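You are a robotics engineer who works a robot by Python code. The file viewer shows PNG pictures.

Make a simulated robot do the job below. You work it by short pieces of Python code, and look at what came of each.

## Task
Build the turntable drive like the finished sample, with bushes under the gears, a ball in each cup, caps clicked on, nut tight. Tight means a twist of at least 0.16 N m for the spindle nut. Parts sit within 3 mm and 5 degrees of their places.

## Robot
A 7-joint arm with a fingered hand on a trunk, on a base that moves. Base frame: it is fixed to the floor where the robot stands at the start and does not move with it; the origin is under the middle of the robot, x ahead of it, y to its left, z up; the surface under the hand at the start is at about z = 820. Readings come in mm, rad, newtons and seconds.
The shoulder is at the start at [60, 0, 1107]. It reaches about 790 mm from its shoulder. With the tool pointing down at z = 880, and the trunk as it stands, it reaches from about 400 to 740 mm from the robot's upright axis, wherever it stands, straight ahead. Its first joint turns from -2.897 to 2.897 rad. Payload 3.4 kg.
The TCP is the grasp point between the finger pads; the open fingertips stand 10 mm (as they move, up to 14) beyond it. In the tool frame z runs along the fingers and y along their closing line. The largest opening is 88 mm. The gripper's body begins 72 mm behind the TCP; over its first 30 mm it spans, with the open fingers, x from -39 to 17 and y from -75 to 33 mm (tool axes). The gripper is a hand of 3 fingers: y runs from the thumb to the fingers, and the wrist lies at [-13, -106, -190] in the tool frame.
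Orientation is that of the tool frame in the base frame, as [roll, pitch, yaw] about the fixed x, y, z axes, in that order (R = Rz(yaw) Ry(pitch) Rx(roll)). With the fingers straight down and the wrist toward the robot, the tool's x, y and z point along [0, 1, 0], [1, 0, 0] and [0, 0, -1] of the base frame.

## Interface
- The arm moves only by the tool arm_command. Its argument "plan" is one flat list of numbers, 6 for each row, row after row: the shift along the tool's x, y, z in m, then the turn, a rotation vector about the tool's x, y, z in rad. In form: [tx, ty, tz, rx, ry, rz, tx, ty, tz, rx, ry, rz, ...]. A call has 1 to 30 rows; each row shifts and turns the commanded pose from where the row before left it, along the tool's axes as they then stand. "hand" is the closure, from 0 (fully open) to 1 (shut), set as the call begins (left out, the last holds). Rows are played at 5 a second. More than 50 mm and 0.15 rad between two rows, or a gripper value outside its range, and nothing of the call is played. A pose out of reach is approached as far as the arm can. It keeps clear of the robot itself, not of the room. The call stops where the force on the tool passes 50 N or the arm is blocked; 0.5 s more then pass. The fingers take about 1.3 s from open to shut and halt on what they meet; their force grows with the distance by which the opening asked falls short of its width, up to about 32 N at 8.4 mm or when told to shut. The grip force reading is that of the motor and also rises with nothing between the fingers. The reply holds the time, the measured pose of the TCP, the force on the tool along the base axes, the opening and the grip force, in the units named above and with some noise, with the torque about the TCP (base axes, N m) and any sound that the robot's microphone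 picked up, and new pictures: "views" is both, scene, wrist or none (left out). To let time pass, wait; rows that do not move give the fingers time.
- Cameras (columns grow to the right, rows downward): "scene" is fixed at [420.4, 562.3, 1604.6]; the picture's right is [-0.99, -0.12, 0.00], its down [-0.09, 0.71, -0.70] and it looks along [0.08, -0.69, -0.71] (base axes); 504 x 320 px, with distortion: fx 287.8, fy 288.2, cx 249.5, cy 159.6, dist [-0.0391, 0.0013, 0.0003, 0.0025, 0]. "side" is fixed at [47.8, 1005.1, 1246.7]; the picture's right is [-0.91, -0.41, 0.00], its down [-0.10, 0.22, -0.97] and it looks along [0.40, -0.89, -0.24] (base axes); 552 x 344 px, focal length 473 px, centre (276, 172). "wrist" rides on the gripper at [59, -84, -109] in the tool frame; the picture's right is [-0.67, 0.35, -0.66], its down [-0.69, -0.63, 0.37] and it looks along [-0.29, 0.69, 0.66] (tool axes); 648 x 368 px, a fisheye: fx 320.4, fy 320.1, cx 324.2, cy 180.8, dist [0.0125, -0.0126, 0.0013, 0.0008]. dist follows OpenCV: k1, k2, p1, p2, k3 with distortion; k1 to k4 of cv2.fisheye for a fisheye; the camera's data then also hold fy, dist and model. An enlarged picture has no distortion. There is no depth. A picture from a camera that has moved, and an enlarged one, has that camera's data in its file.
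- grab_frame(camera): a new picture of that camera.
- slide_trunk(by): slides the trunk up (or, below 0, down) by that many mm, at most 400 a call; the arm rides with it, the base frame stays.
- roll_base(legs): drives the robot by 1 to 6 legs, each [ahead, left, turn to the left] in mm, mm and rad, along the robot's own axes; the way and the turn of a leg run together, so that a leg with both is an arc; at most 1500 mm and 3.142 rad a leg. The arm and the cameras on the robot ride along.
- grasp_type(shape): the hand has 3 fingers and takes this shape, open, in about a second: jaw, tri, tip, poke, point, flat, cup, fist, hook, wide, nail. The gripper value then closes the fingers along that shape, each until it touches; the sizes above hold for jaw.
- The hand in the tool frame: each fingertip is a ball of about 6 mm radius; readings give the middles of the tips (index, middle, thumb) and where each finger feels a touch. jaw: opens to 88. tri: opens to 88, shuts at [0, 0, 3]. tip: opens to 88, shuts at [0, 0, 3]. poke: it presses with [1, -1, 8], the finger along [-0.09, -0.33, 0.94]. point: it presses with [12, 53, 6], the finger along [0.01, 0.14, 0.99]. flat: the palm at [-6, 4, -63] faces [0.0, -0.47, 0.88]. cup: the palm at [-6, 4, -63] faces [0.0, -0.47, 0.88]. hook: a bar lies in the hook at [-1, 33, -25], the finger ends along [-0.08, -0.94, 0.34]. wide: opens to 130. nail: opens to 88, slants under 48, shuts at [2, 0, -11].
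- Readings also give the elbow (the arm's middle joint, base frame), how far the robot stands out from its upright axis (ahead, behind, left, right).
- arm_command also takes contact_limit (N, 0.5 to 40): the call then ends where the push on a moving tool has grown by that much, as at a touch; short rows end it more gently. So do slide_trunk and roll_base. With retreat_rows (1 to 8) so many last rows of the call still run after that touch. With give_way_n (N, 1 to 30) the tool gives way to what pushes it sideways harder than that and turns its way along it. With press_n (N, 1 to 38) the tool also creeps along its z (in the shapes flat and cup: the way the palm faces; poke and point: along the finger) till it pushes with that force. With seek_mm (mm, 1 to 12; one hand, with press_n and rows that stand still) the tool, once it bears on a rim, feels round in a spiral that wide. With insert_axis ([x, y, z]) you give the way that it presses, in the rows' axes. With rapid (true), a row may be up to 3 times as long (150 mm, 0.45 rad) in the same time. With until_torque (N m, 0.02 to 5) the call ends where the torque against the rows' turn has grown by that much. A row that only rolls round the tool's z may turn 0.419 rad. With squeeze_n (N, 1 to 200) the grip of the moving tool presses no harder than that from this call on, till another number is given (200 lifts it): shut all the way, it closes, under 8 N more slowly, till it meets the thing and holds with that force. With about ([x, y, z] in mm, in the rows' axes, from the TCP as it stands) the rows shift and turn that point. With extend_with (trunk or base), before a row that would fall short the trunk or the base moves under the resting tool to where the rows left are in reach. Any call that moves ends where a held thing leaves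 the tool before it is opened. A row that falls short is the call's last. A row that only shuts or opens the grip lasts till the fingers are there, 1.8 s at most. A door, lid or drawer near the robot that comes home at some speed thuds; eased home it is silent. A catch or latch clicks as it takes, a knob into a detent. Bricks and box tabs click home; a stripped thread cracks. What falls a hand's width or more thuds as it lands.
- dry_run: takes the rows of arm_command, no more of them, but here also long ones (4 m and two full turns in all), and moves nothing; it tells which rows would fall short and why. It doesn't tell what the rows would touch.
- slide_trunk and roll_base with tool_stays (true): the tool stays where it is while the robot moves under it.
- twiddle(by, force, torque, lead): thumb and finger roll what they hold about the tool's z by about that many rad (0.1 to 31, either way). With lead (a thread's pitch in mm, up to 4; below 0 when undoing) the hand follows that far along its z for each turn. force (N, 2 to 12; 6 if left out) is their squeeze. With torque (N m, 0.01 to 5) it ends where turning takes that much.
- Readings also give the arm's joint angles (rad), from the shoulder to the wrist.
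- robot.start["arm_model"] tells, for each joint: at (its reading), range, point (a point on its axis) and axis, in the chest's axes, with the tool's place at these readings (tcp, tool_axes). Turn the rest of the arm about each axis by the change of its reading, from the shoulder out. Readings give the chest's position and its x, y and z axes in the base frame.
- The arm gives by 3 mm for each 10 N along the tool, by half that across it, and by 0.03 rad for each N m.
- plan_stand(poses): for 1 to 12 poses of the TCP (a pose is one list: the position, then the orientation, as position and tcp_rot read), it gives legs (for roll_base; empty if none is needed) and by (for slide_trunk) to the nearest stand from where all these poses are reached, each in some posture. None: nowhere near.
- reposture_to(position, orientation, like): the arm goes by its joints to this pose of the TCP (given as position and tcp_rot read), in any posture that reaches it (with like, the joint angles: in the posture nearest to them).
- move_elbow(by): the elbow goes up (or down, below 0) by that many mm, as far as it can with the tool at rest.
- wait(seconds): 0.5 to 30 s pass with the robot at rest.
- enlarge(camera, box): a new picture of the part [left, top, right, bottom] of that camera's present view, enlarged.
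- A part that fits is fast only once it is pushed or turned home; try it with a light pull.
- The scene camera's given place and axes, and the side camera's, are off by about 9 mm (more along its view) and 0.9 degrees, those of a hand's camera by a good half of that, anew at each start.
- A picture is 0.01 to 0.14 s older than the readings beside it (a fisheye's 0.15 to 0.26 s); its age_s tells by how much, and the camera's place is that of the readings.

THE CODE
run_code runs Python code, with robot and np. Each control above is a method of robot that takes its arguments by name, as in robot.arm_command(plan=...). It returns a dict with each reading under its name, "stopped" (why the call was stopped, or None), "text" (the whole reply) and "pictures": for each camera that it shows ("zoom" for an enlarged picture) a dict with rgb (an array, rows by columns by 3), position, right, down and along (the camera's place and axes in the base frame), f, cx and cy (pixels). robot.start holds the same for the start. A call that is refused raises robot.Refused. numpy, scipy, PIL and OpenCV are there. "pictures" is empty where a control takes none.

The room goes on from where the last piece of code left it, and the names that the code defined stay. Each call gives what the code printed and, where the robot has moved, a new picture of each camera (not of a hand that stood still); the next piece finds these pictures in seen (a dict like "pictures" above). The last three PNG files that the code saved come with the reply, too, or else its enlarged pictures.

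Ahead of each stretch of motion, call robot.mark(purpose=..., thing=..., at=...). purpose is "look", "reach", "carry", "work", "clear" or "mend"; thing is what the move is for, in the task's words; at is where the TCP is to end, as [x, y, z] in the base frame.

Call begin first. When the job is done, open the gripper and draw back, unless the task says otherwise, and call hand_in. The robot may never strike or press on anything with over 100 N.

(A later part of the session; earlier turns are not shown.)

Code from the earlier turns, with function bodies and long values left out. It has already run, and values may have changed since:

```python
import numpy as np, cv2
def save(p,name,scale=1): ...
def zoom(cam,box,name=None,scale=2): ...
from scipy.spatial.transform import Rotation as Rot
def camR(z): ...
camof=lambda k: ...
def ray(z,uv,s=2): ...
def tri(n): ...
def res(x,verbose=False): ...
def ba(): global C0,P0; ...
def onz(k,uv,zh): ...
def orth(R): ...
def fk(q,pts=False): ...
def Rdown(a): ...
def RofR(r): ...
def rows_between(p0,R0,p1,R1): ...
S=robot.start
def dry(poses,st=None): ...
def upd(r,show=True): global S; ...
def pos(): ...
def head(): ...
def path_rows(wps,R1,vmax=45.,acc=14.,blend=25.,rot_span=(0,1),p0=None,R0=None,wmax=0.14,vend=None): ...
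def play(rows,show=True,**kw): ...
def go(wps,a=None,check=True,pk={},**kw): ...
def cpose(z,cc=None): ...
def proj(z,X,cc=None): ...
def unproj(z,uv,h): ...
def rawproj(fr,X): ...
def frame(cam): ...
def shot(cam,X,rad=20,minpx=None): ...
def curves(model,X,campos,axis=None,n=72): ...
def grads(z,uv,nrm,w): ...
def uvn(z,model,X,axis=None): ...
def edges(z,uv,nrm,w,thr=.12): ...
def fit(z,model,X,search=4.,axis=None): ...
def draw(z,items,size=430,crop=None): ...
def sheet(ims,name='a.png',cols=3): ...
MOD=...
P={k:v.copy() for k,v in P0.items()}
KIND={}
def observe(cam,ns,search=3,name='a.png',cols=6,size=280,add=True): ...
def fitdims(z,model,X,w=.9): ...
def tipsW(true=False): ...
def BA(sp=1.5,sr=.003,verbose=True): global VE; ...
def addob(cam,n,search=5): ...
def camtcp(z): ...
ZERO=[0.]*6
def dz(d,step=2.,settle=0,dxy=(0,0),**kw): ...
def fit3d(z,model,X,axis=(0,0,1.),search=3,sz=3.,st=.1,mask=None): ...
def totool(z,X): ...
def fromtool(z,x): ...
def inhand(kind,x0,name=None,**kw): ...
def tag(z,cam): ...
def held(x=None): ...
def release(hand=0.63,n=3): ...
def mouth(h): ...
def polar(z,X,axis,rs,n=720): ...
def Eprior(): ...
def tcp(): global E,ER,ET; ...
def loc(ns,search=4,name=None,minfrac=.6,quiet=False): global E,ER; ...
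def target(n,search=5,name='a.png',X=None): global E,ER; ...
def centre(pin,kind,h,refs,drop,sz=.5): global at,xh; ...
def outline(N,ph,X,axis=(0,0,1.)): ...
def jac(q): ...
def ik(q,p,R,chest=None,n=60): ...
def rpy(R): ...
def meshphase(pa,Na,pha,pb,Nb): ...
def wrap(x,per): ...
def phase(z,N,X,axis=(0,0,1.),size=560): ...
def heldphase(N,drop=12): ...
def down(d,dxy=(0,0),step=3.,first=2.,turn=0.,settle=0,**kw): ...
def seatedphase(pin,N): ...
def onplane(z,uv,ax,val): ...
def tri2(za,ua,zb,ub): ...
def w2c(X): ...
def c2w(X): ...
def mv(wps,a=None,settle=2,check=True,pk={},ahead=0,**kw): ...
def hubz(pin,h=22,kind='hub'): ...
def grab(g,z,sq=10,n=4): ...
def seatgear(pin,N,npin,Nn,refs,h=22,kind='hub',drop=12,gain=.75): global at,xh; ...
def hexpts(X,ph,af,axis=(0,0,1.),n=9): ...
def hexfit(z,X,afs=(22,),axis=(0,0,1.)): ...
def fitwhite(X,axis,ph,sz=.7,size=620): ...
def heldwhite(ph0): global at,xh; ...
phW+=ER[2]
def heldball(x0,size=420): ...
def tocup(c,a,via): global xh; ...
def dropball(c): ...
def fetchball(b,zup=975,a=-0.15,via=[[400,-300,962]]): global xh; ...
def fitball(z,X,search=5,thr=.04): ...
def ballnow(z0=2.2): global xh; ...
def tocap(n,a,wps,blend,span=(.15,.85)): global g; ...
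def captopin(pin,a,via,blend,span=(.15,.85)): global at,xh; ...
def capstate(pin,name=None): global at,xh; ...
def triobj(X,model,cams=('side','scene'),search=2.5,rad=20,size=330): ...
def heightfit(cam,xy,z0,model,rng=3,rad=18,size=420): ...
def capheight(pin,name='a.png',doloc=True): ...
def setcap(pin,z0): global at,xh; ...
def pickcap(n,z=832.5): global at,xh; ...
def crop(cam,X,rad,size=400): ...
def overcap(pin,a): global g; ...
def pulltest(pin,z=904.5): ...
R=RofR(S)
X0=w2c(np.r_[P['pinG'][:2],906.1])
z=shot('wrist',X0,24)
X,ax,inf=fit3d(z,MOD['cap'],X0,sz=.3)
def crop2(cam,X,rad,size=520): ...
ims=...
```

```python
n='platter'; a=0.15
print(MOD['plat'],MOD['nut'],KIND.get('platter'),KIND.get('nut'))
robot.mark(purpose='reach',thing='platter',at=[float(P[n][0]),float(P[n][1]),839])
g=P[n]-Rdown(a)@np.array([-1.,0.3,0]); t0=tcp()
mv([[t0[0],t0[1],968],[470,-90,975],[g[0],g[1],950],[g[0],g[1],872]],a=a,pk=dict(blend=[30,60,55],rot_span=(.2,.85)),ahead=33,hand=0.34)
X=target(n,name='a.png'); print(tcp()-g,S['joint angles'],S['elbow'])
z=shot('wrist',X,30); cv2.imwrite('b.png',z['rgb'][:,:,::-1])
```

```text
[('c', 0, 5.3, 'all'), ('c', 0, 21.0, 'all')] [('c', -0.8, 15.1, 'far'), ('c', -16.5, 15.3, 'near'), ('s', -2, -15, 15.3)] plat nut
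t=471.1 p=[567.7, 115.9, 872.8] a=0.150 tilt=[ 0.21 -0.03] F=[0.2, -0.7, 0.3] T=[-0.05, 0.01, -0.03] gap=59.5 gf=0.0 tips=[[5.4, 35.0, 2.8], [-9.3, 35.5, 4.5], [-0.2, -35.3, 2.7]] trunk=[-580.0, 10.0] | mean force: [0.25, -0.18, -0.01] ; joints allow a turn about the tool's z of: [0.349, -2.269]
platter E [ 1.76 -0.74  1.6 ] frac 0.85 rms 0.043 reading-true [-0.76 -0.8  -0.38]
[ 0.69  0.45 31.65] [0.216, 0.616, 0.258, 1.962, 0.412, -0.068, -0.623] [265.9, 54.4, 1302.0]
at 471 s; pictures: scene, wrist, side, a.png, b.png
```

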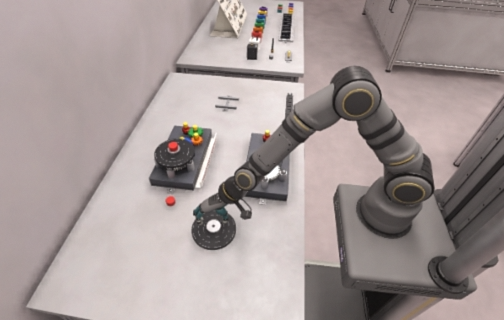

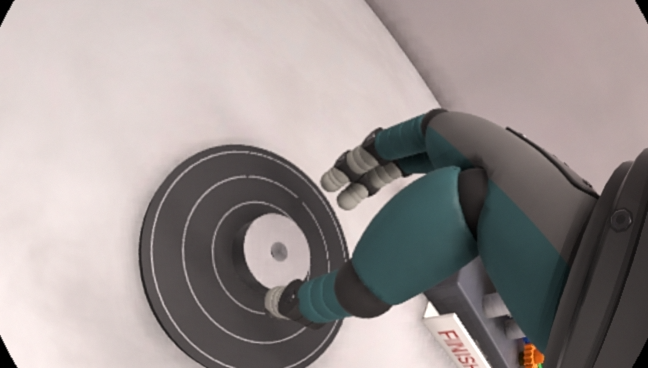

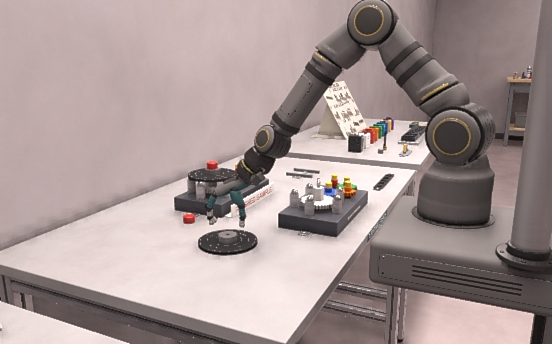

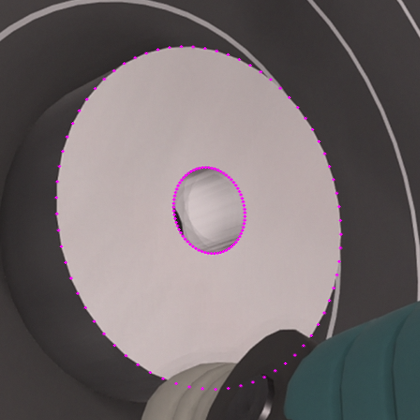

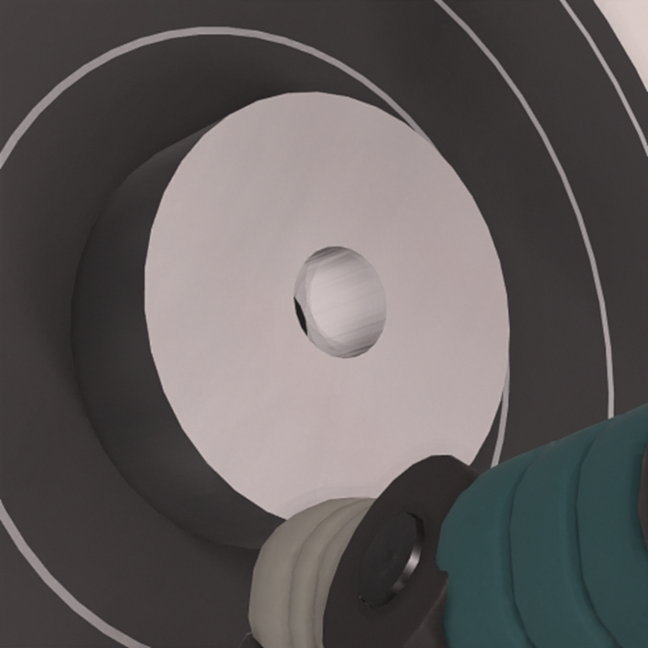

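```python
grab(g,839.8,sq=22,n=5)
xh,at,im=inhand('plat',[-1,.3,-1.7],sz=.8,name='a.png')
ims=[crop2(c,P['platter']-[0,0,5],40) for c in('side','scene')]; sheet(ims,'b.png',2)
```

```text
t=472.2 p=[566.5, 115.7, 839.1] a=0.150 tilt=[ 0.21 -0.03] F=[-0.3, 0.0, 0.5] T=[0.01, 0.0, 0.02] gap=59.5 gf=0.0 tips=[[5.4, 35.0, 2.8], [-9.3, 35.5, 4.5], [-0.2, -35.3, 2.7]] trunk=[-580.0, 10.0] | joints allow a turn about the tool's z of: [0.349, -2.269]
t=474.6 p=[566.7, 115.4, 838.9] a=0.147 tilt=[-0.19 -0.14] F=[-0.2, 0.3, -0.8] T=[0.0, -0.03, -0.01] gap=31.7 gf=15.4 tips=[[6.5, 19.8, 3.4], [-9.4, 20.2, 3.2], [-0.3, -26.9, 2.8]] trunk=[-580.0, 10.0] | mean force: [0.13, 0.12, 0.18] ; touch: [[3.8, 17.0, 2.8], [-7.9, 17.3, 3.2], [-1.3, -21.4, 3.7]] ; joints allow a turn about the tool's z of: [0.349, -2.269]
in hand [-1.7  -1.86 -2.81] tilt(deg, tool x,y) [-0.27 -0.19] frac 0.74 rms 0.037
at 475 s; pictures: scene, wrist, side, a.png, b.png
```

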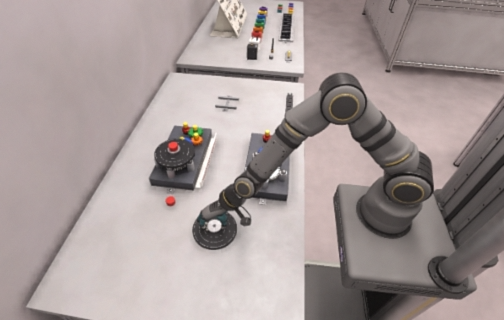

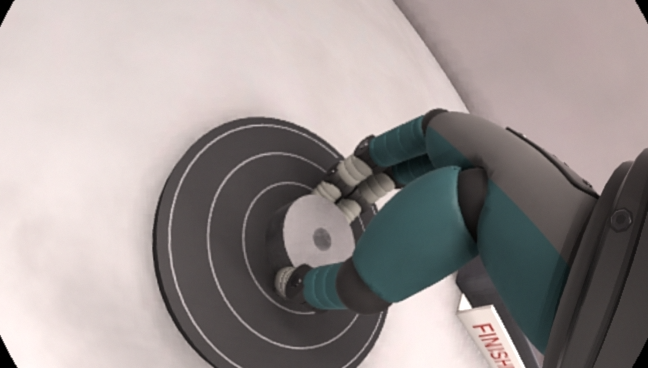

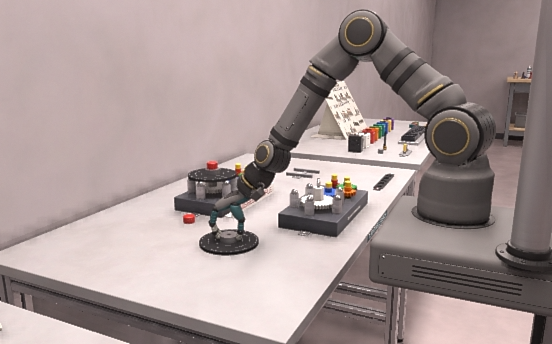

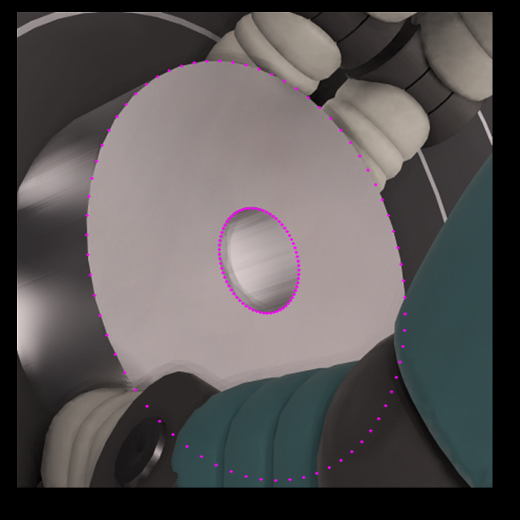

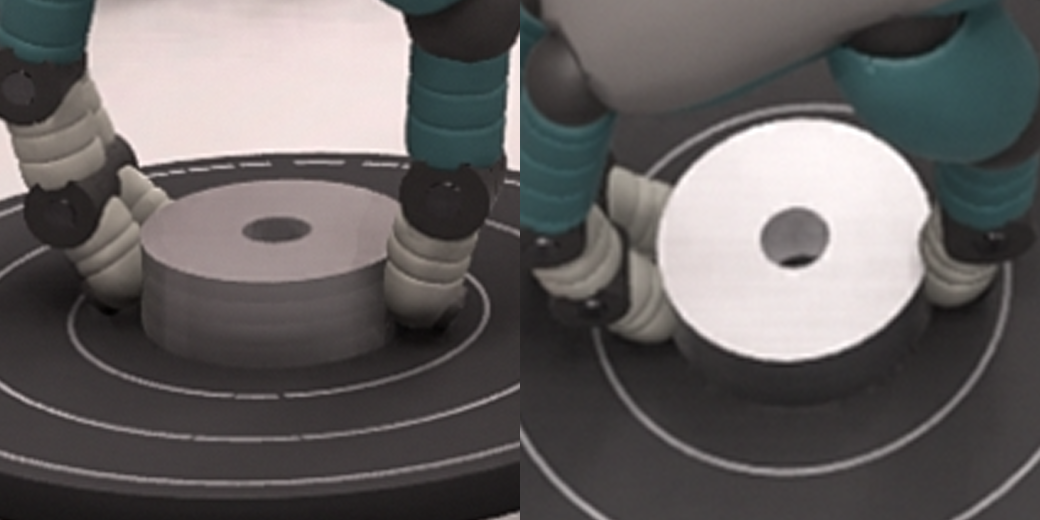

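```python
a=0.15
robot.mark(purpose='carry',thing='platter',at=[float(P['spin'][0]),float(P['spin'][1]),927])
g=P['spin']-Rdown(a)@np.array([xh[0],xh[1],0]); t0=tcp()
mv([[t0[0],t0[1],985],[g[0],g[1],985],[g[0],g[1],961]],a=a,pk=dict(blend=[70,16],acc=9,vmax=36),ahead=36)
P['onG']=np.r_[P['pinG'][:2],906.15]; KIND['onG']='cap'
REF=['c1','c2','c3','c4','c5','onO','onB','onG']
loc(REF,name='b.png',minfrac=.65); xh,at,im=inhand('plat',xh,sz=.5,name='a.png')
print('hub top - spin',held()-P['spin'],'bore mouth',mouth(14)-P['spin'],S['joint angles'])
```

```text
t=478.1 p=[425.9, -102.1, 961.1] a=0.149 tilt=[-0.03 -0.06] F=[-0.4, -0.1, -1.4] T=[-0.02, -0.03, -0.01] gap=28.5 gf=22.0 tips=[[3.2, 20.0, 2.7], [-9.2, 19.6, 4.5], [0.3, -25.4, 2.4]] trunk=[-580.0, 10.0] | mean force: [-0.26, -0.41, -2.54] ; touch: [[3.3, 17.1, 3.4], [-7.7, 16.7, 3.6], [-1.4, -22.3, 2.9]] ; joints allow a turn about the tool's z of: [0.524, -2.967]
E [-0.28 -0.9   0.48] rot [-0.  0.  0.] sd [0.21 0.19 0.98] {'c4': [0.0, 0.1]} reading-true [0.22 0.5  0.43]
in hand [-3.17 -1.65 -2.39] tilt(deg, tool x,y) [-1.87  0.52] frac 0.77 rms 0.026
hub top - spin [-0.01 -2.09 25.67] bore mouth [-0.21 -1.69 11.68] [0.874, 0.188, 0.14, 2.213, 1.026, 0.548, -1.744]
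at 478 s; pictures: scene, wrist, side, b.png, a.png
```

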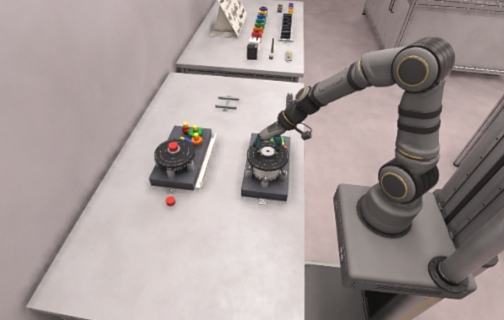

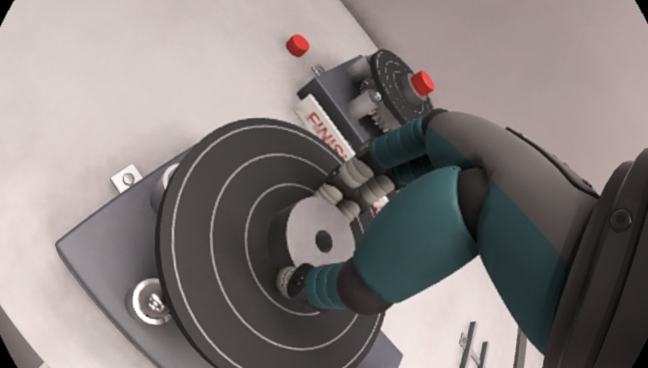

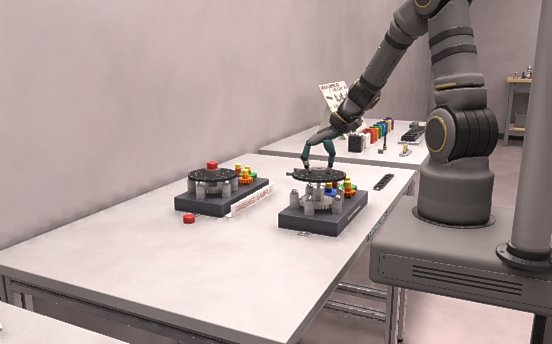

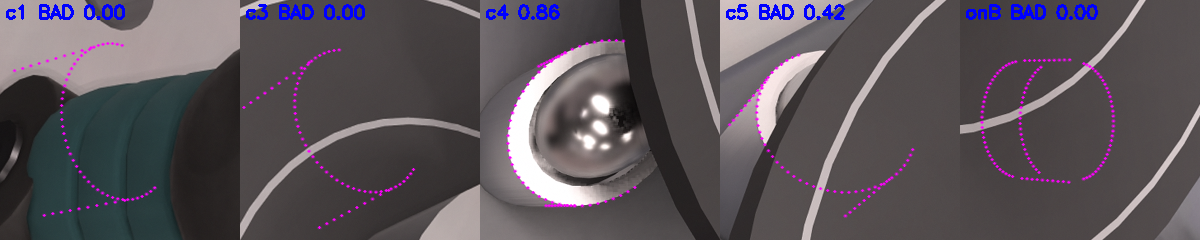

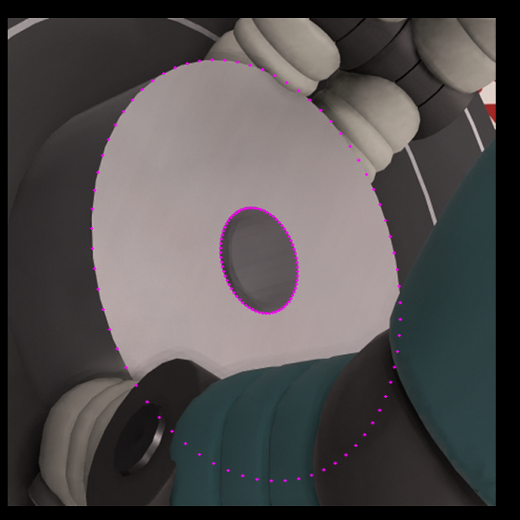

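```python
Xp=held(); axw=frame('wrist')['tR']@at
print('wrist est',Xp,np.degrees(axw[:2]))
ims=[]
for cam in('side','scene'):
    z=shot(cam,Xp-[0,0,10],80)
    print(cam,fitdims(z,[('c',0,21.,'all'),('c',-14,69.,'all')],Xp,w=2.5))
    md=[('c',0,5.3,'all'),('c',0,21.,'all'),('c',-14,69.,'far'),('c',-22,69.,'near')]
    X,ax,inf=fit3d(z,md,Xp,axis=axw,sz=.5); print(cam,X-P['spin'],np.degrees(ax[:2]),inf)
    ims.append(draw(z,[(md,X,ax)],size=700,crop=(X-[0,0,15],78)))
sheet(ims,'a.png',2)
Xt,ims=triobj(Xp,MOD['plat'],rad=30,size=500); print('tri',Xt-P['spin']); sheet(ims,'b.png',2)
```

```text
wrist est [ 424.53 -105.97  963.07] [ 0.85 -1.66]
side [('c', np.float64(20.4)), ('c', np.float64(68.53))]
side [ 1.4  -6.87 24.28] [ 0.77 -1.76] {'frac': np.float64(0.8095238095238095), 'rms': np.float64(0.06108590319977872)}
scene [('c', np.float64(20.78)), ('c', np.float64(68.83))]
scene [-0.15 -2.68 25.24] [ 0.78 -1.65] {'frac': np.float64(0.8047619047619048), 'rms': np.float64(0.09831273728893127)}
tri [-0.14 -2.63 25.63]
at 478 s; pictures: a.png, b.png
```

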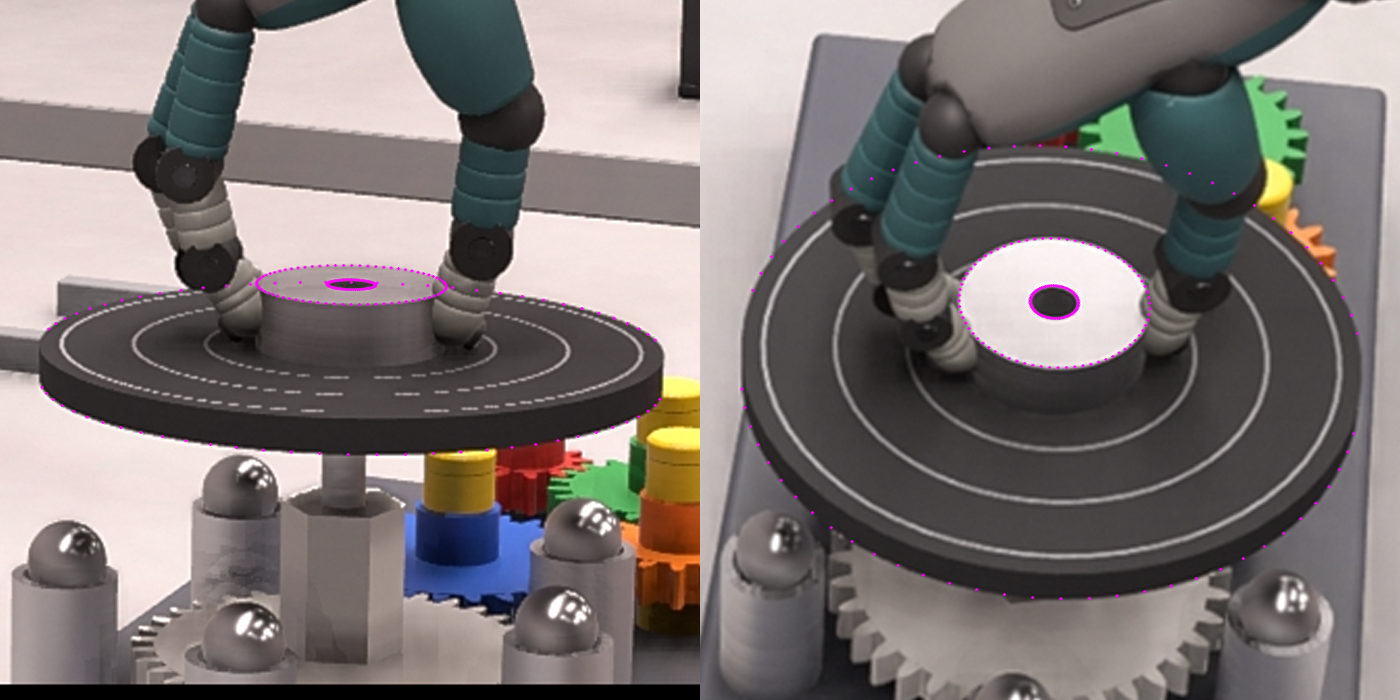

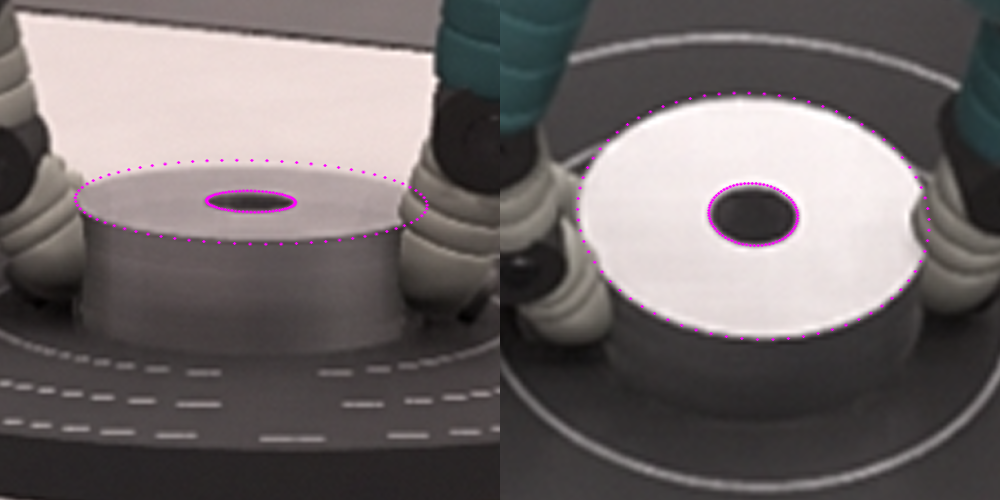

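```python
def shiftheld(v,axw=None,n=2,turn=0.):
    """rows that move the held part's top centre by v (base) and set its axis upright"""
    R=RofR(S); Rc=np.eye(3)
    if axw is not None:
        c=np.cross(axw,[0,0,1.]); Rc=Rot.from_rotvec(c).as_matrix()
    Rc=Rot.from_rotvec([0,0,turn]).as_matrix()@Rc
    rv=Rot.from_matrix(Rc).as_rotvec(); poses=[]
    for k in range(n+1):
        Rk=Rot.from_rotvec(rv*k/n).as_matrix()@R; poses.append((R@xh+np.array(v)*k/n-Rk@xh,Rk))
    return [rows_between(*poses[i],*poses[i+1]) for i in range(n)],poses[-1][1]
def platpose(name='a.png'):
    global xh,at
    loc(REF,minfrac=.65,quiet=True); xh,at,im=inhand('plat',xh,sz=.5); Xp=held(); axw=frame('wrist')['tR']@at
    md=[('c',0,5.3,'all'),('c',0,21.,'all'),('c',-14,69.,'far'),('c',-22,69.,'near')]
    A=np.zeros((3,3)); b=np.zeros(3); axs=[axw]; ims=[]
    for cam in('side','scene'):
        z=shot(cam,Xp-[0,0,10],80); X,ax,inf=fit3d(z,md,Xp,axis=axw,sz=.5); axs.append(ax)
        p=cpose(z)[0]; d=(X-p)/np.linalg.norm(X-p); M=np.eye(3)-np.outer(d,d); A+=M; b+=M@p
        ims.append(draw(z,[(md,X,ax)],size=640,crop=(X-[0,0,18],78)))
    Xt=np.linalg.solve(A,b); sheet(ims,name,2)
    print('hub top - spin: wrist',Xp-P['spin'],'fixed',Xt-P['spin'],'z',Xt[2],'tilts',[np.round(np.degrees(x[:2]),2).tolist() for x in axs])
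    ax=np.mean(axs,0); return (Xp+Xt)/2,ax/np.linalg.norm(ax)
ax0=np.r_[np.radians([.8,-1.69]),1.]; ax0/=np.linalg.norm(ax0)
rows,R1=shiftheld([.1,2.1,-8.5],ax0,n=3)
play(rows+[ZERO]*2)
Xp,axw=platpose()
```

```text
t=479.2 p=[426.3, -101.3, 952.8] a=0.150 tilt=[ 0.78 -1.5 ] F=[-0.1, -0.7, -2.6] T=[0.02, 0.0, 0.0] gap=28.5 gf=22.0 tips=[[3.2, 20.0, 2.7], [-9.2, 19.6, 4.5], [0.3, -25.4, 2.4]] trunk=[-580.0, 10.0] | mean force: [-0.25, -0.15, -2.21] ; touch: [[3.0, 16.6, 3.0], [-7.8, 16.9, 4.8], [-1.0, -22.4, 3.3]] ; joints allow a turn about the tool's z of: [0.524, -3.142]
in hand [-3.2  -1.65 -2.41] tilt(deg, tool x,y) [-1.92  0.55] frac 0.82 rms 0.025
hub top - spin: wrist [-0.73  0.03 17.45] fixed [-0.5  -0.49 16.86] z 954.2596923373409 tilts [[-0.01, -0.3], [-0.17, -0.31], [-0.07, -0.28]]
at 479 s; pictures: scene, wrist, side, a.png
```

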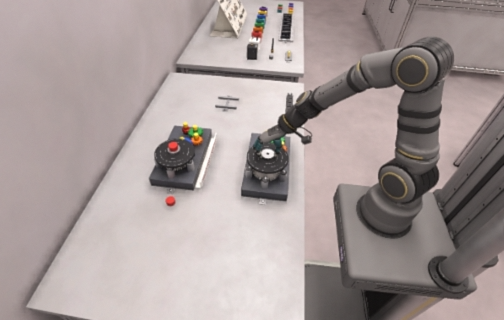

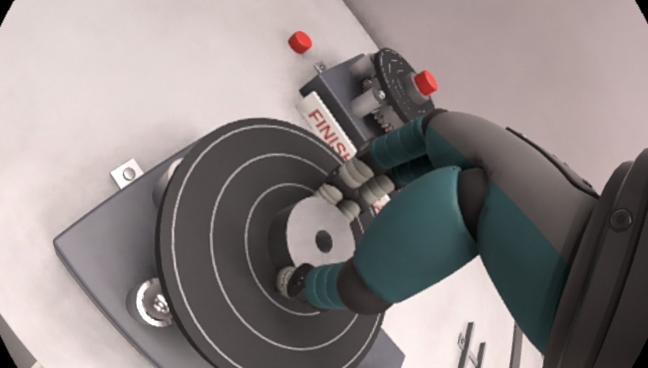

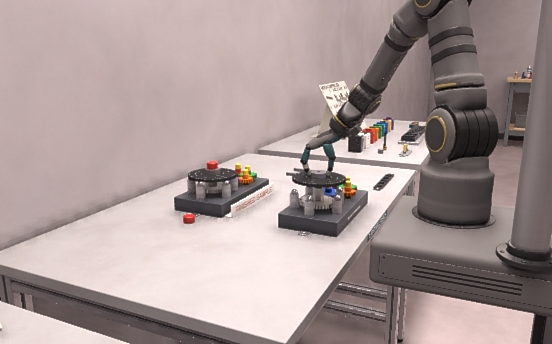

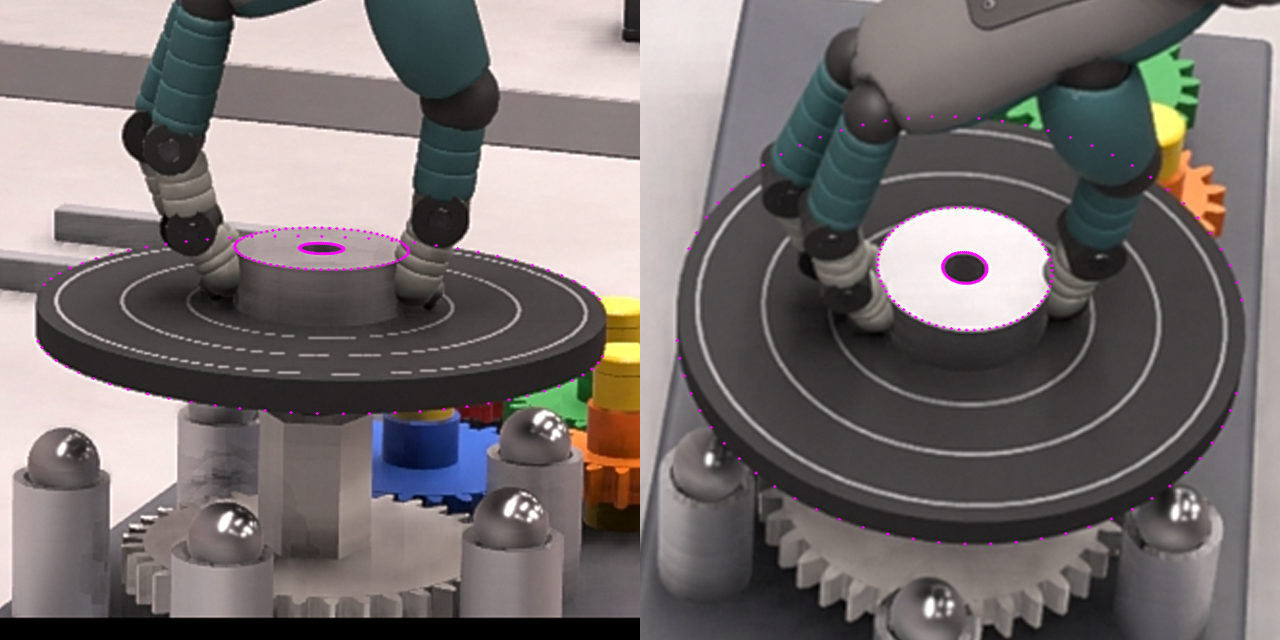

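```python
d=P['spin']-Xp
down(27.5,d[:2]*.9,first=2,step=2.,contact_limit=3.5)
Xp,axw=platpose()
```

```text
t=481.4 p=[427.2, -99.5, 940.1] a=0.150 tilt=[ 0.78 -1.5 ] F=[0.6, -0.1, -2.2] T=[0.0, 0.03, 0.02] gap=28.5 gf=21.9 tips=[[3.2, 20.0, 2.7], [-9.2, 19.6, 4.5], [-1.4, -26.5, 1.8]] trunk=[-580.0, 10.0] | touch: [[2.6, 17.1, 2.6], [-7.6, 17.4, 3.9], [-1.4, -21.9, 2.5]] ; joints allow a turn about the tool's z of: [0.349, -3.142] ; stopped in row 8: the force on the tool changed by as much as was asked; the commanded pose now lies on the row's line, as far along as the tool got
STOPPED stopped in row 8: the force on the tool changed by as much as was asked; the commanded pose now lies on the row's line, as far along as the tool got
in hand [-3.35 -1.77 -2.5 ] tilt(deg, tool x,y) [-1.74  0.6 ] frac 0.79 rms 0.026
hub top - spin: wrist [0.22 0.83 5.42] fixed [0.62 0.26 5.36] z 942.7634943273265 tilts [[0.04, -0.14], [-0.13, -0.02], [-0.04, 0.15]]
at 481 s; pictures: scene, wrist, side, a.png
```

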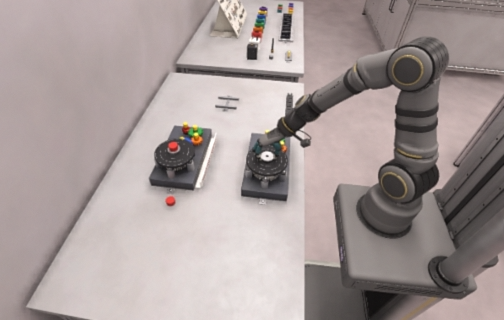

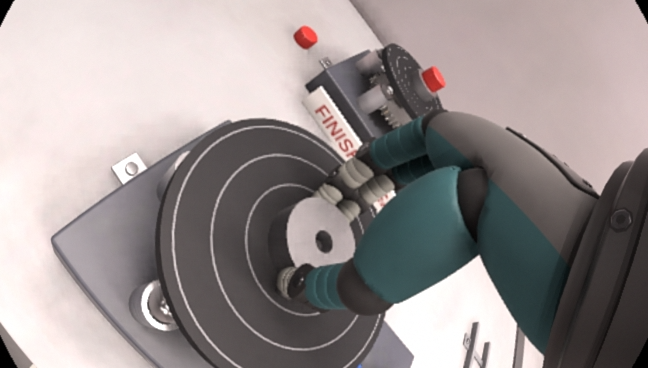

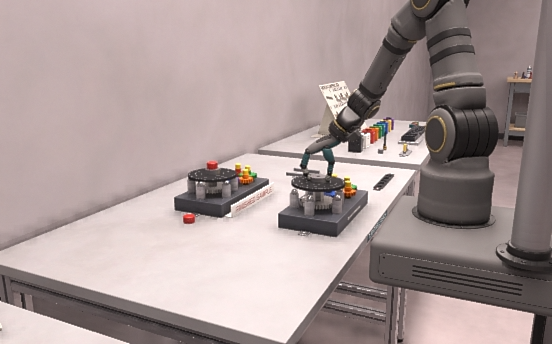

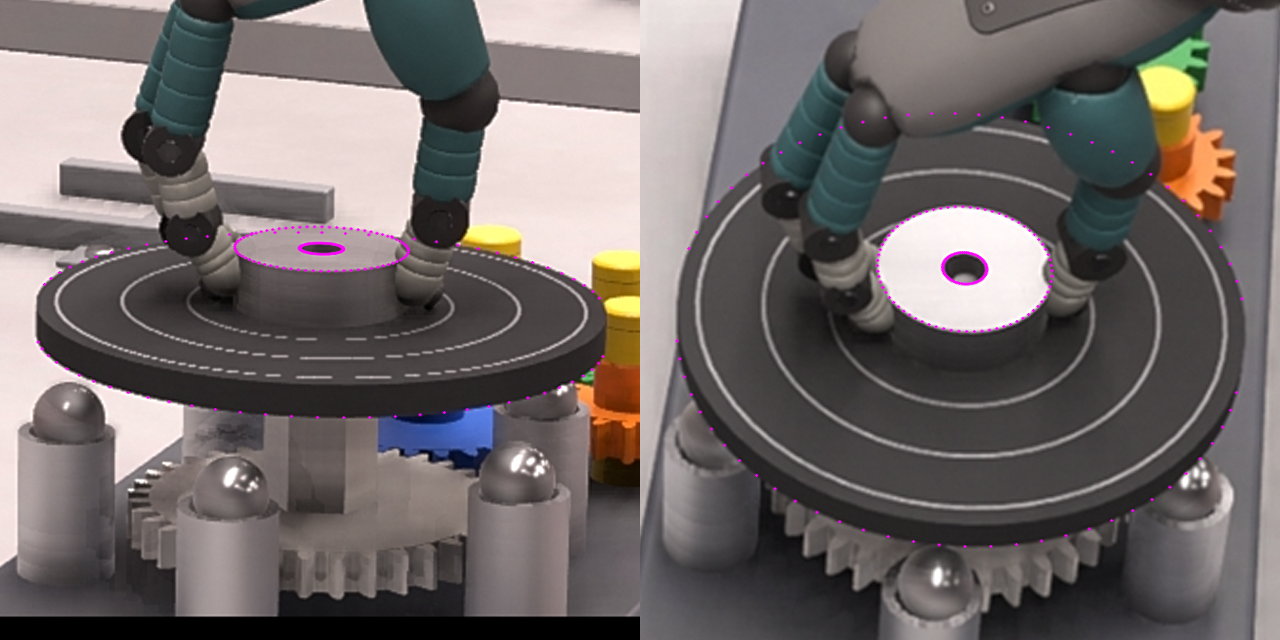

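```python
fr=frame('wrist'); X0=fromtool(fr,xh); z=shot('wrist',X0,9,minpx=20)
Xs=w2c(P['spin'])
print(MOD['spin'])
im1=draw(z,[(MOD['plat'][:1],X0),(MOD['spin'][:1],Xs)],size=600,crop=(X0,8))
z2=shot('scene',Xp,12,minpx=16); im2=draw(z2,[(MOD['plat'][:1],Xp),(MOD['spin'][:1],P['spin'])],size=600,crop=(Xp,8))
sheet([im1,im2],'a.png',2)
```

```text
[('c', 0, 2.9, 'all'), ('c', -9, 5, 'near'), ('s', -11, -30, 5)]
at 481 s; pictures: a.png
```

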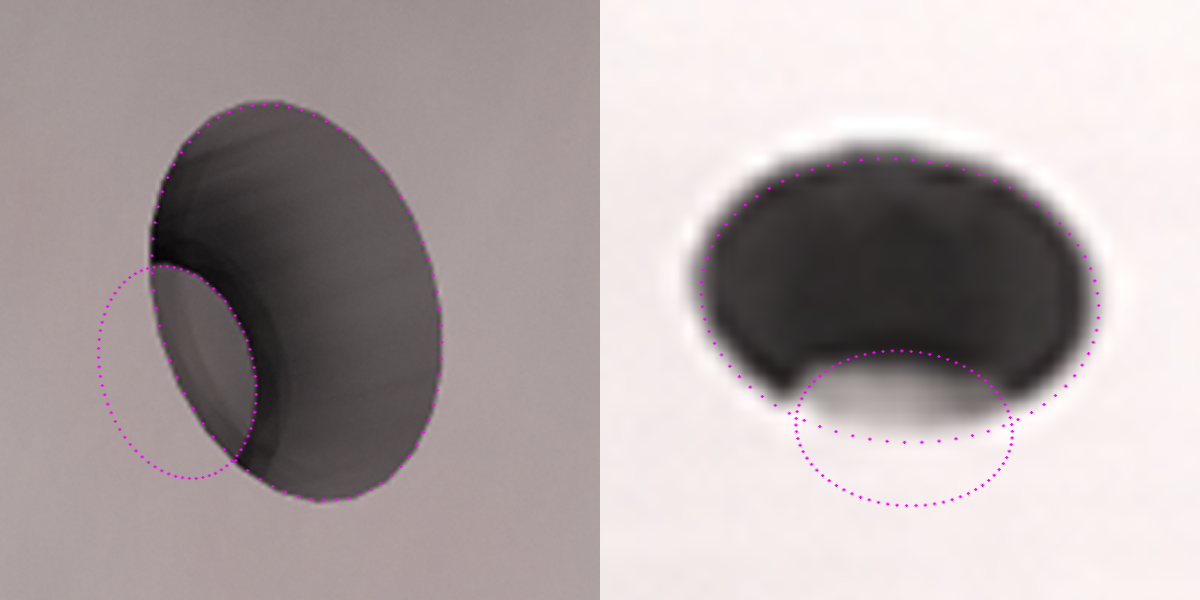

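```python
down(16,(-.35,-.65),first=.2,step=1.6,contact_limit=4.5)
Xp,axw=platpose()
```

```text
t=483.7 p=[426.2, -100.7, 934.5] a=0.150 tilt=[ 0.78 -1.5 ] F=[0.7, 0.1, -2.5] T=[0.02, -0.04, 0.03] gap=28.6 gf=22.0 tips=[[3.2, 20.0, 2.7], [-9.2, 19.6, 4.5], [-1.4, -26.5, 1.8]] trunk=[-580.0, 10.0] | touch: [[2.6, 17.0, 3.1], [-8.3, 17.8, 4.8], [-0.6, -21.7, 1.9]] ; joints allow a turn about the tool's z of: [0.349, -3.142] ; stopped in row 9: the force on the tool changed by as much as was asked; the commanded pose now lies on the row's line, as far along as the tool got
STOPPED stopped in row 9: the force on the tool changed by as much as was asked; the commanded pose now lies on the row's line, as far along as the tool got
in hand [-3.43 -1.74 -2.59] tilt(deg, tool x,y) [-1.71  0.61] frac 0.74 rms 0.023
hub top - spin: wrist [-0.1  -0.16 -1.44] fixed [-0.07 -1.01 -2.24] z 935.160672835124 tilts [[0.08, -0.1], [-0.06, -0.01], [-0.12, 0.11]]
at 484 s; pictures: scene, wrist, side, a.png
```

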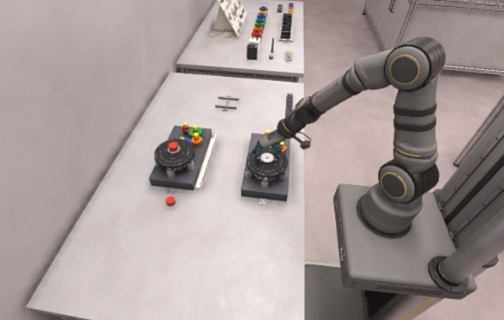

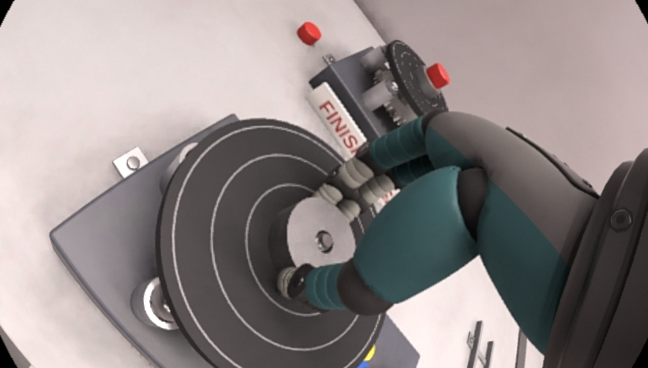

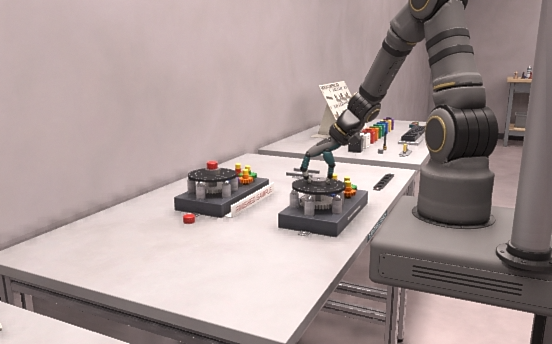

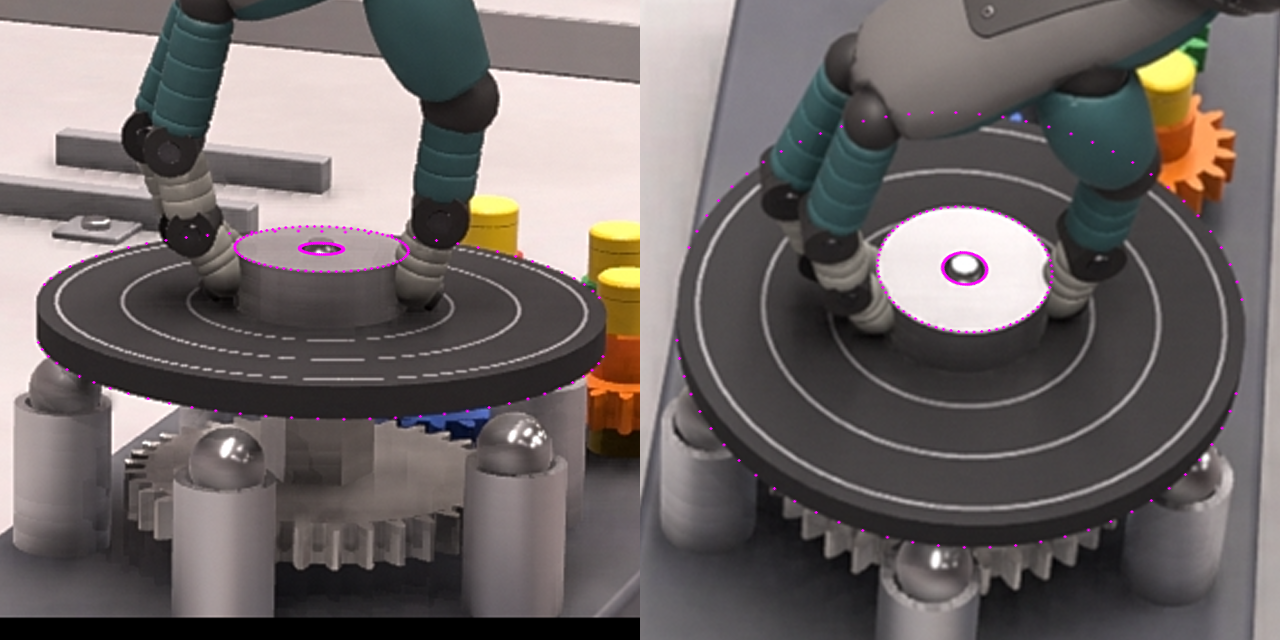

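```python
def turnrows(dth,n,c=None):
    """n rows that turn by dth each about the upright axis through the held part's centre"""
    R=RofR(S); c=xh if c is None else c; poses=[]
    for k in range(n+1):
        Rk=Rot.from_rotvec([0,0,dth*k]).as_matrix()@R; poses.append((R@c-Rk@c,Rk))
    return [rows_between(*poses[i],*poses[i+1]) for i in range(n)]
for s in(-1,1):
    rows=turnrows(s*.06,22); print(s,robot.dry_run(plan=[float(v) for r in rows for v in r])['text'][:400])
print(S['joint angles'],S['elbow']); print([j['range'] for j in robot.start['arm_model']['joints']] if 'joints' in robot.start['arm_model'] else robot.start['arm_model'])
```

```text
-1 every row is in reach
fingertips at the last pose, as now bent (base frame): [[440.0, -122.0, 930.0], [428.0, -127.0, 929.0], [418.0, -81.0, 931.0]]
1 every row is in reach
fingertips at the last pose, as now bent (base frame): [[420.0, -82.0, 930.0], [433.0, -84.0, 929.0], [420.0, -129.0, 930.0]]
[0.899, 0.253, 0.176, 2.251, 1.206, 0.468, -1.963] [155.2, 8.4, 1350.7]
{'at': [1.42593, 0.33214, 0.11013, 1.5139, 0.63722, 1.19817, -1.53345], 'range': [[-2.86234, 2.86234], [-1.46608, 2.05949], [-2.56563, 2.56563], [0.03491, 2.56563], [-2.86234, 2.86234], [-2.00713, 2.00713], [-3.00197, 3.00197]], 'point': [[60.7, 0.2, -153.2], [60.8, 0.2, 0.3], [64.5, -25.0, 74.2], [81.6, -115.1, 235.4], [107.3, -216.8, 241.5], [159.3, -413.5, 184.6], [201.4, -413.5, 128.6]], 'axis': [[-0.0007, -0.0002, -1.0], [0.9895, 0.1444, -0.0007], [0.0478, -0.3225, 0.9454], [0.9685, 0.2463, 0.0351], [0.2465, -0.9309, -0.2697], [0.7986, 0.0374, 0.6007], [0.6012, -0.0003, -0.7991]], 'slides': [False, False, False, False, False, False, False], 'tcp': [265.1, -400.8, -5.3], 'tool_axes': [[0.0002, 1.0, -0.0002], [1.0, -0.0002, -0.0008], [-0.0008, -0.0002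, -1.0]]}
at 484 s; pictures: scene, wrist, side
```

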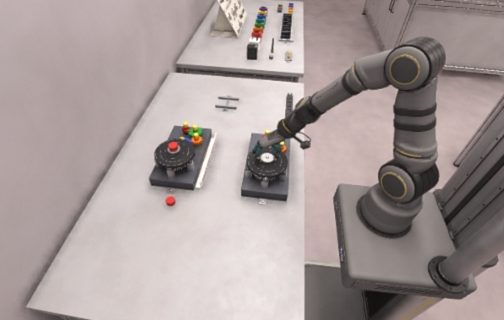

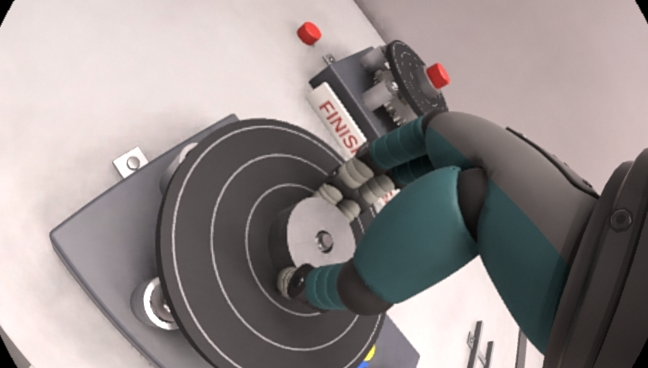

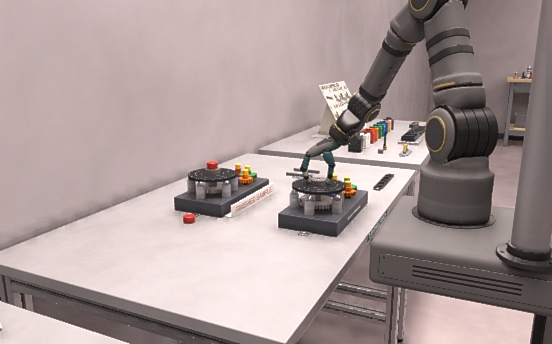

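```python
robot.mark(purpose='work',thing='platter',at=[float(P['spin'][0]),float(P['spin'][1]),927])
w0=crop2('side',[424.5,-104,885],60)
z0=pos()[2]
for i in range(3):
    play(turnrows(-.055,7),press_n=1.5,until_torque=.25)
    if S['stopped'] or pos()[2]<z0-3: break
Xp,axw=platpose()
sheet([w0,crop2('side',[424.5,-104,885],60)],'b.png',2)
```

```text
t=485.6 p=[427.8, -102.1, 932.5] a=-0.231 tilt=[ 0.4  -1.68] F=[-0.1, -0.3, 0.6] T=[0.02, 0.01, -0.01] gap=28.6 gf=22.1 tips=[[4.5, 18.9, 3.1], [-9.2, 19.6, 4.5], [-1.4, -26.5, 1.8]] trunk=[-580.0, 10.0] | touch: [[3.5, 16.4, 3.2], [-8.3, 17.2, 4.1], [-1.3, -21.7, 2.3]] ; joints allow a turn about the tool's z of: [0.0, -3.491]
t=487.5 p=[429.8, -102.5, 933.2] a=-0.619 tilt=[-0.41 -1.82] F=[-0.7, -0.8, -1.1] T=[-0.02, 0.02, 0.01] gap=28.8 gf=21.9 tips=[[5.1, 18.8, 3.9], [-9.2, 19.6, 4.5], [0.8, -25.8, 1.9]] trunk=[-580.0, 10.0] | touch: [[3.6, 15.8, 2.8], [-10.1, 16.6, 3.9], [-0.5, -22.7, 2.1]] ; joints allow a turn about the tool's z of: [5.934, 0.0]
t=489.3 p=[427.9, -104.0, 931.6] a=-1.000 tilt=[-0.62 -1.26] F=[-1.3, -1.5, 0.2] T=[-0.08, 0.02, 0.02] gap=27.9 gf=21.9 tips=[[5.2, 18.3, 2.4], [-9.4, 19.7, 2.6], [-1.3, -26.3, 2.8]] trunk=[-580.0, 10.0] | touch: [[4.2, 16.1, 2.6], [-9.1, 17.7, 2.8], [-0.5, -23.2, 2.7]] ; joints allow a turn about the tool's z of: [5.411, -0.349]
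in hand [-3.77 -2.44 -2.64] tilt(deg, tool x,y) [-1.05  0.19] frac 0.69 rms 0.021
hub top - spin: wrist [-2.45  0.48 -3.56] fixed [ 0.36 -0.26 -4.02] z 933.3844293101242 tilts [[-0.06, 0.66], [-0.04, 0.72], [0.19, 0.72]]
at 489 s; pictures: scene, wrist, side, a.png, b.png
```

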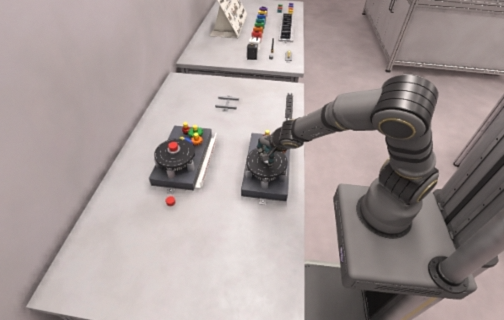

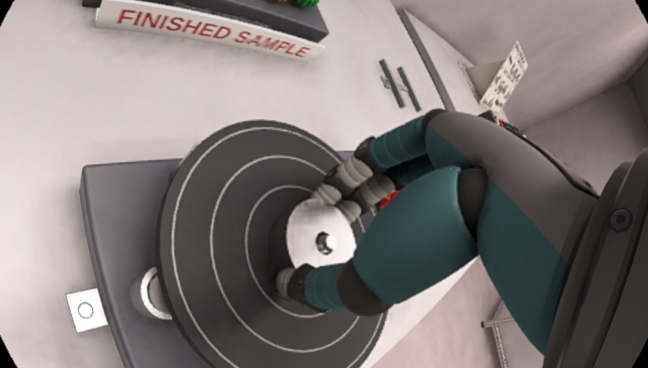

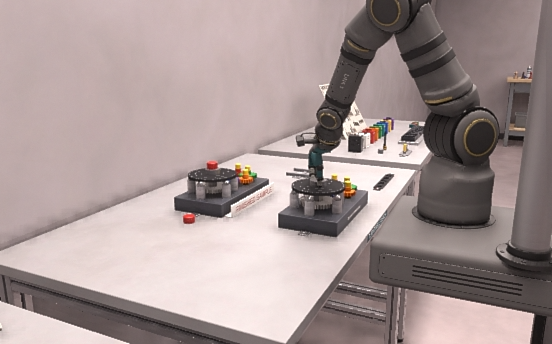

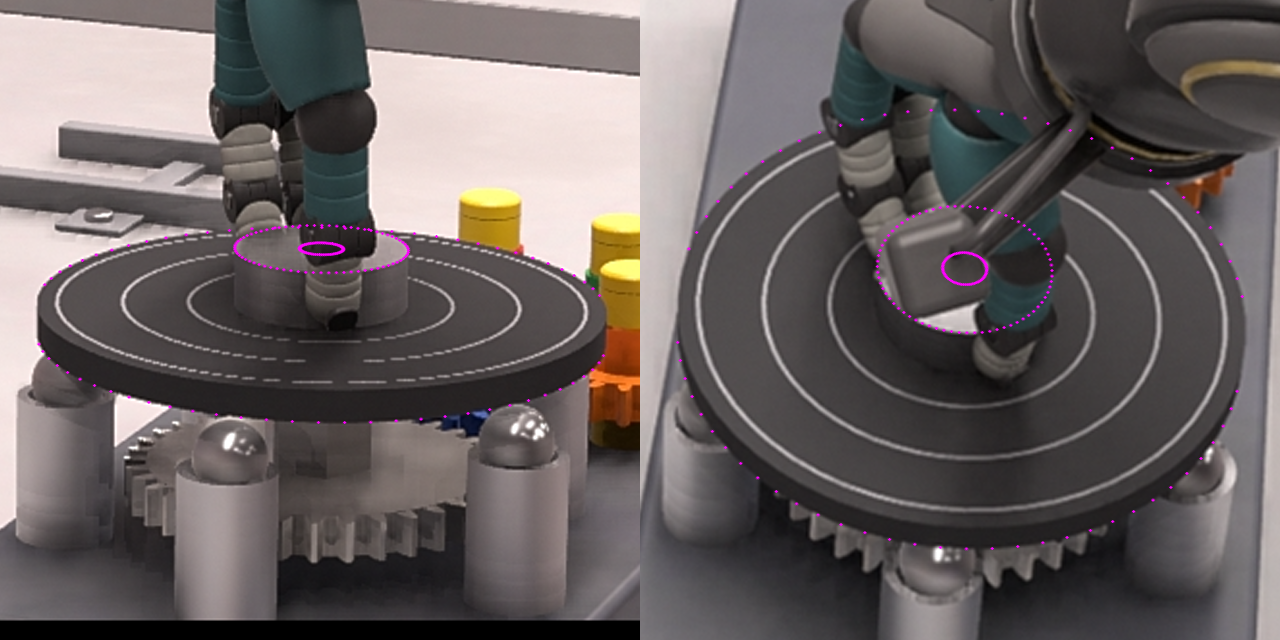

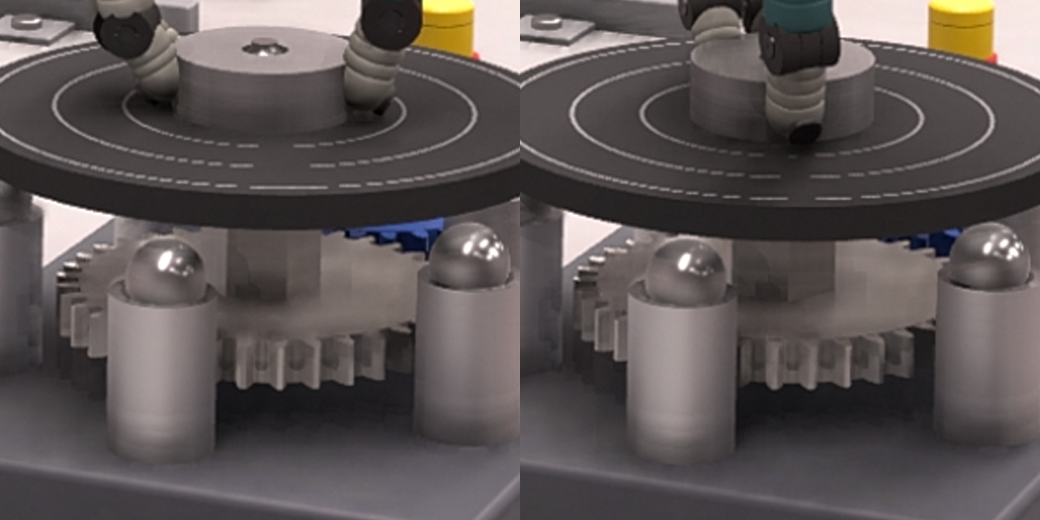

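```python
down(8,(0,0),first=1,step=1.2,turn=.015,contact_limit=7)
Xp,axw=platpose()
sheet([crop2('side',[424.5,-104,905],75),crop2('side',[744.2,-108,905],75)],'b.png',2)
```

```text
t=491.4 p=[428.2, -104.9, 926.1] a=-0.990 tilt=[-1.33 -1.32] F=[0.8, 0.8, -0.4] T=[-0.01, 0.05, 0.01] gap=28.4 gf=21.5 tips=[[4.7, 18.3, 3.5], [-9.4, 19.7, 2.6], [-1.3, -26.3, 2.8]] trunk=[-581.0, 9.0] | touch: [[3.4, 16.4, 2.5], [-8.9, 15.5, 2.5], [-1.3, -22.6, 2.8]] ; joints allow a turn about the tool's z of: [5.411, -0.349] ; stopped in row 7: the force on the tool changed by as much as was asked; the commanded pose now lies on the row's line, as far along as the tool got
STOPPED stopped in row 7: the force on the tool changed by as much as was asked; the commanded pose now lies on the row's line, as far along as the tool got
in hand [-3.83 -2.2  -2.45] tilt(deg, tool x,y) [-1.83  0.43] frac 0.71 rms 0.033
hub top - spin: wrist [-0.47 -0.83 -9.16] fixed [-0.   -0.83 -8.27] z 929.1283628239589 tilts [[-0.07, -0.04], [0.03, 0.01], [0.23, 0.04]]
at 491 s; pictures: scene, wrist, side, a.png, b.png
```

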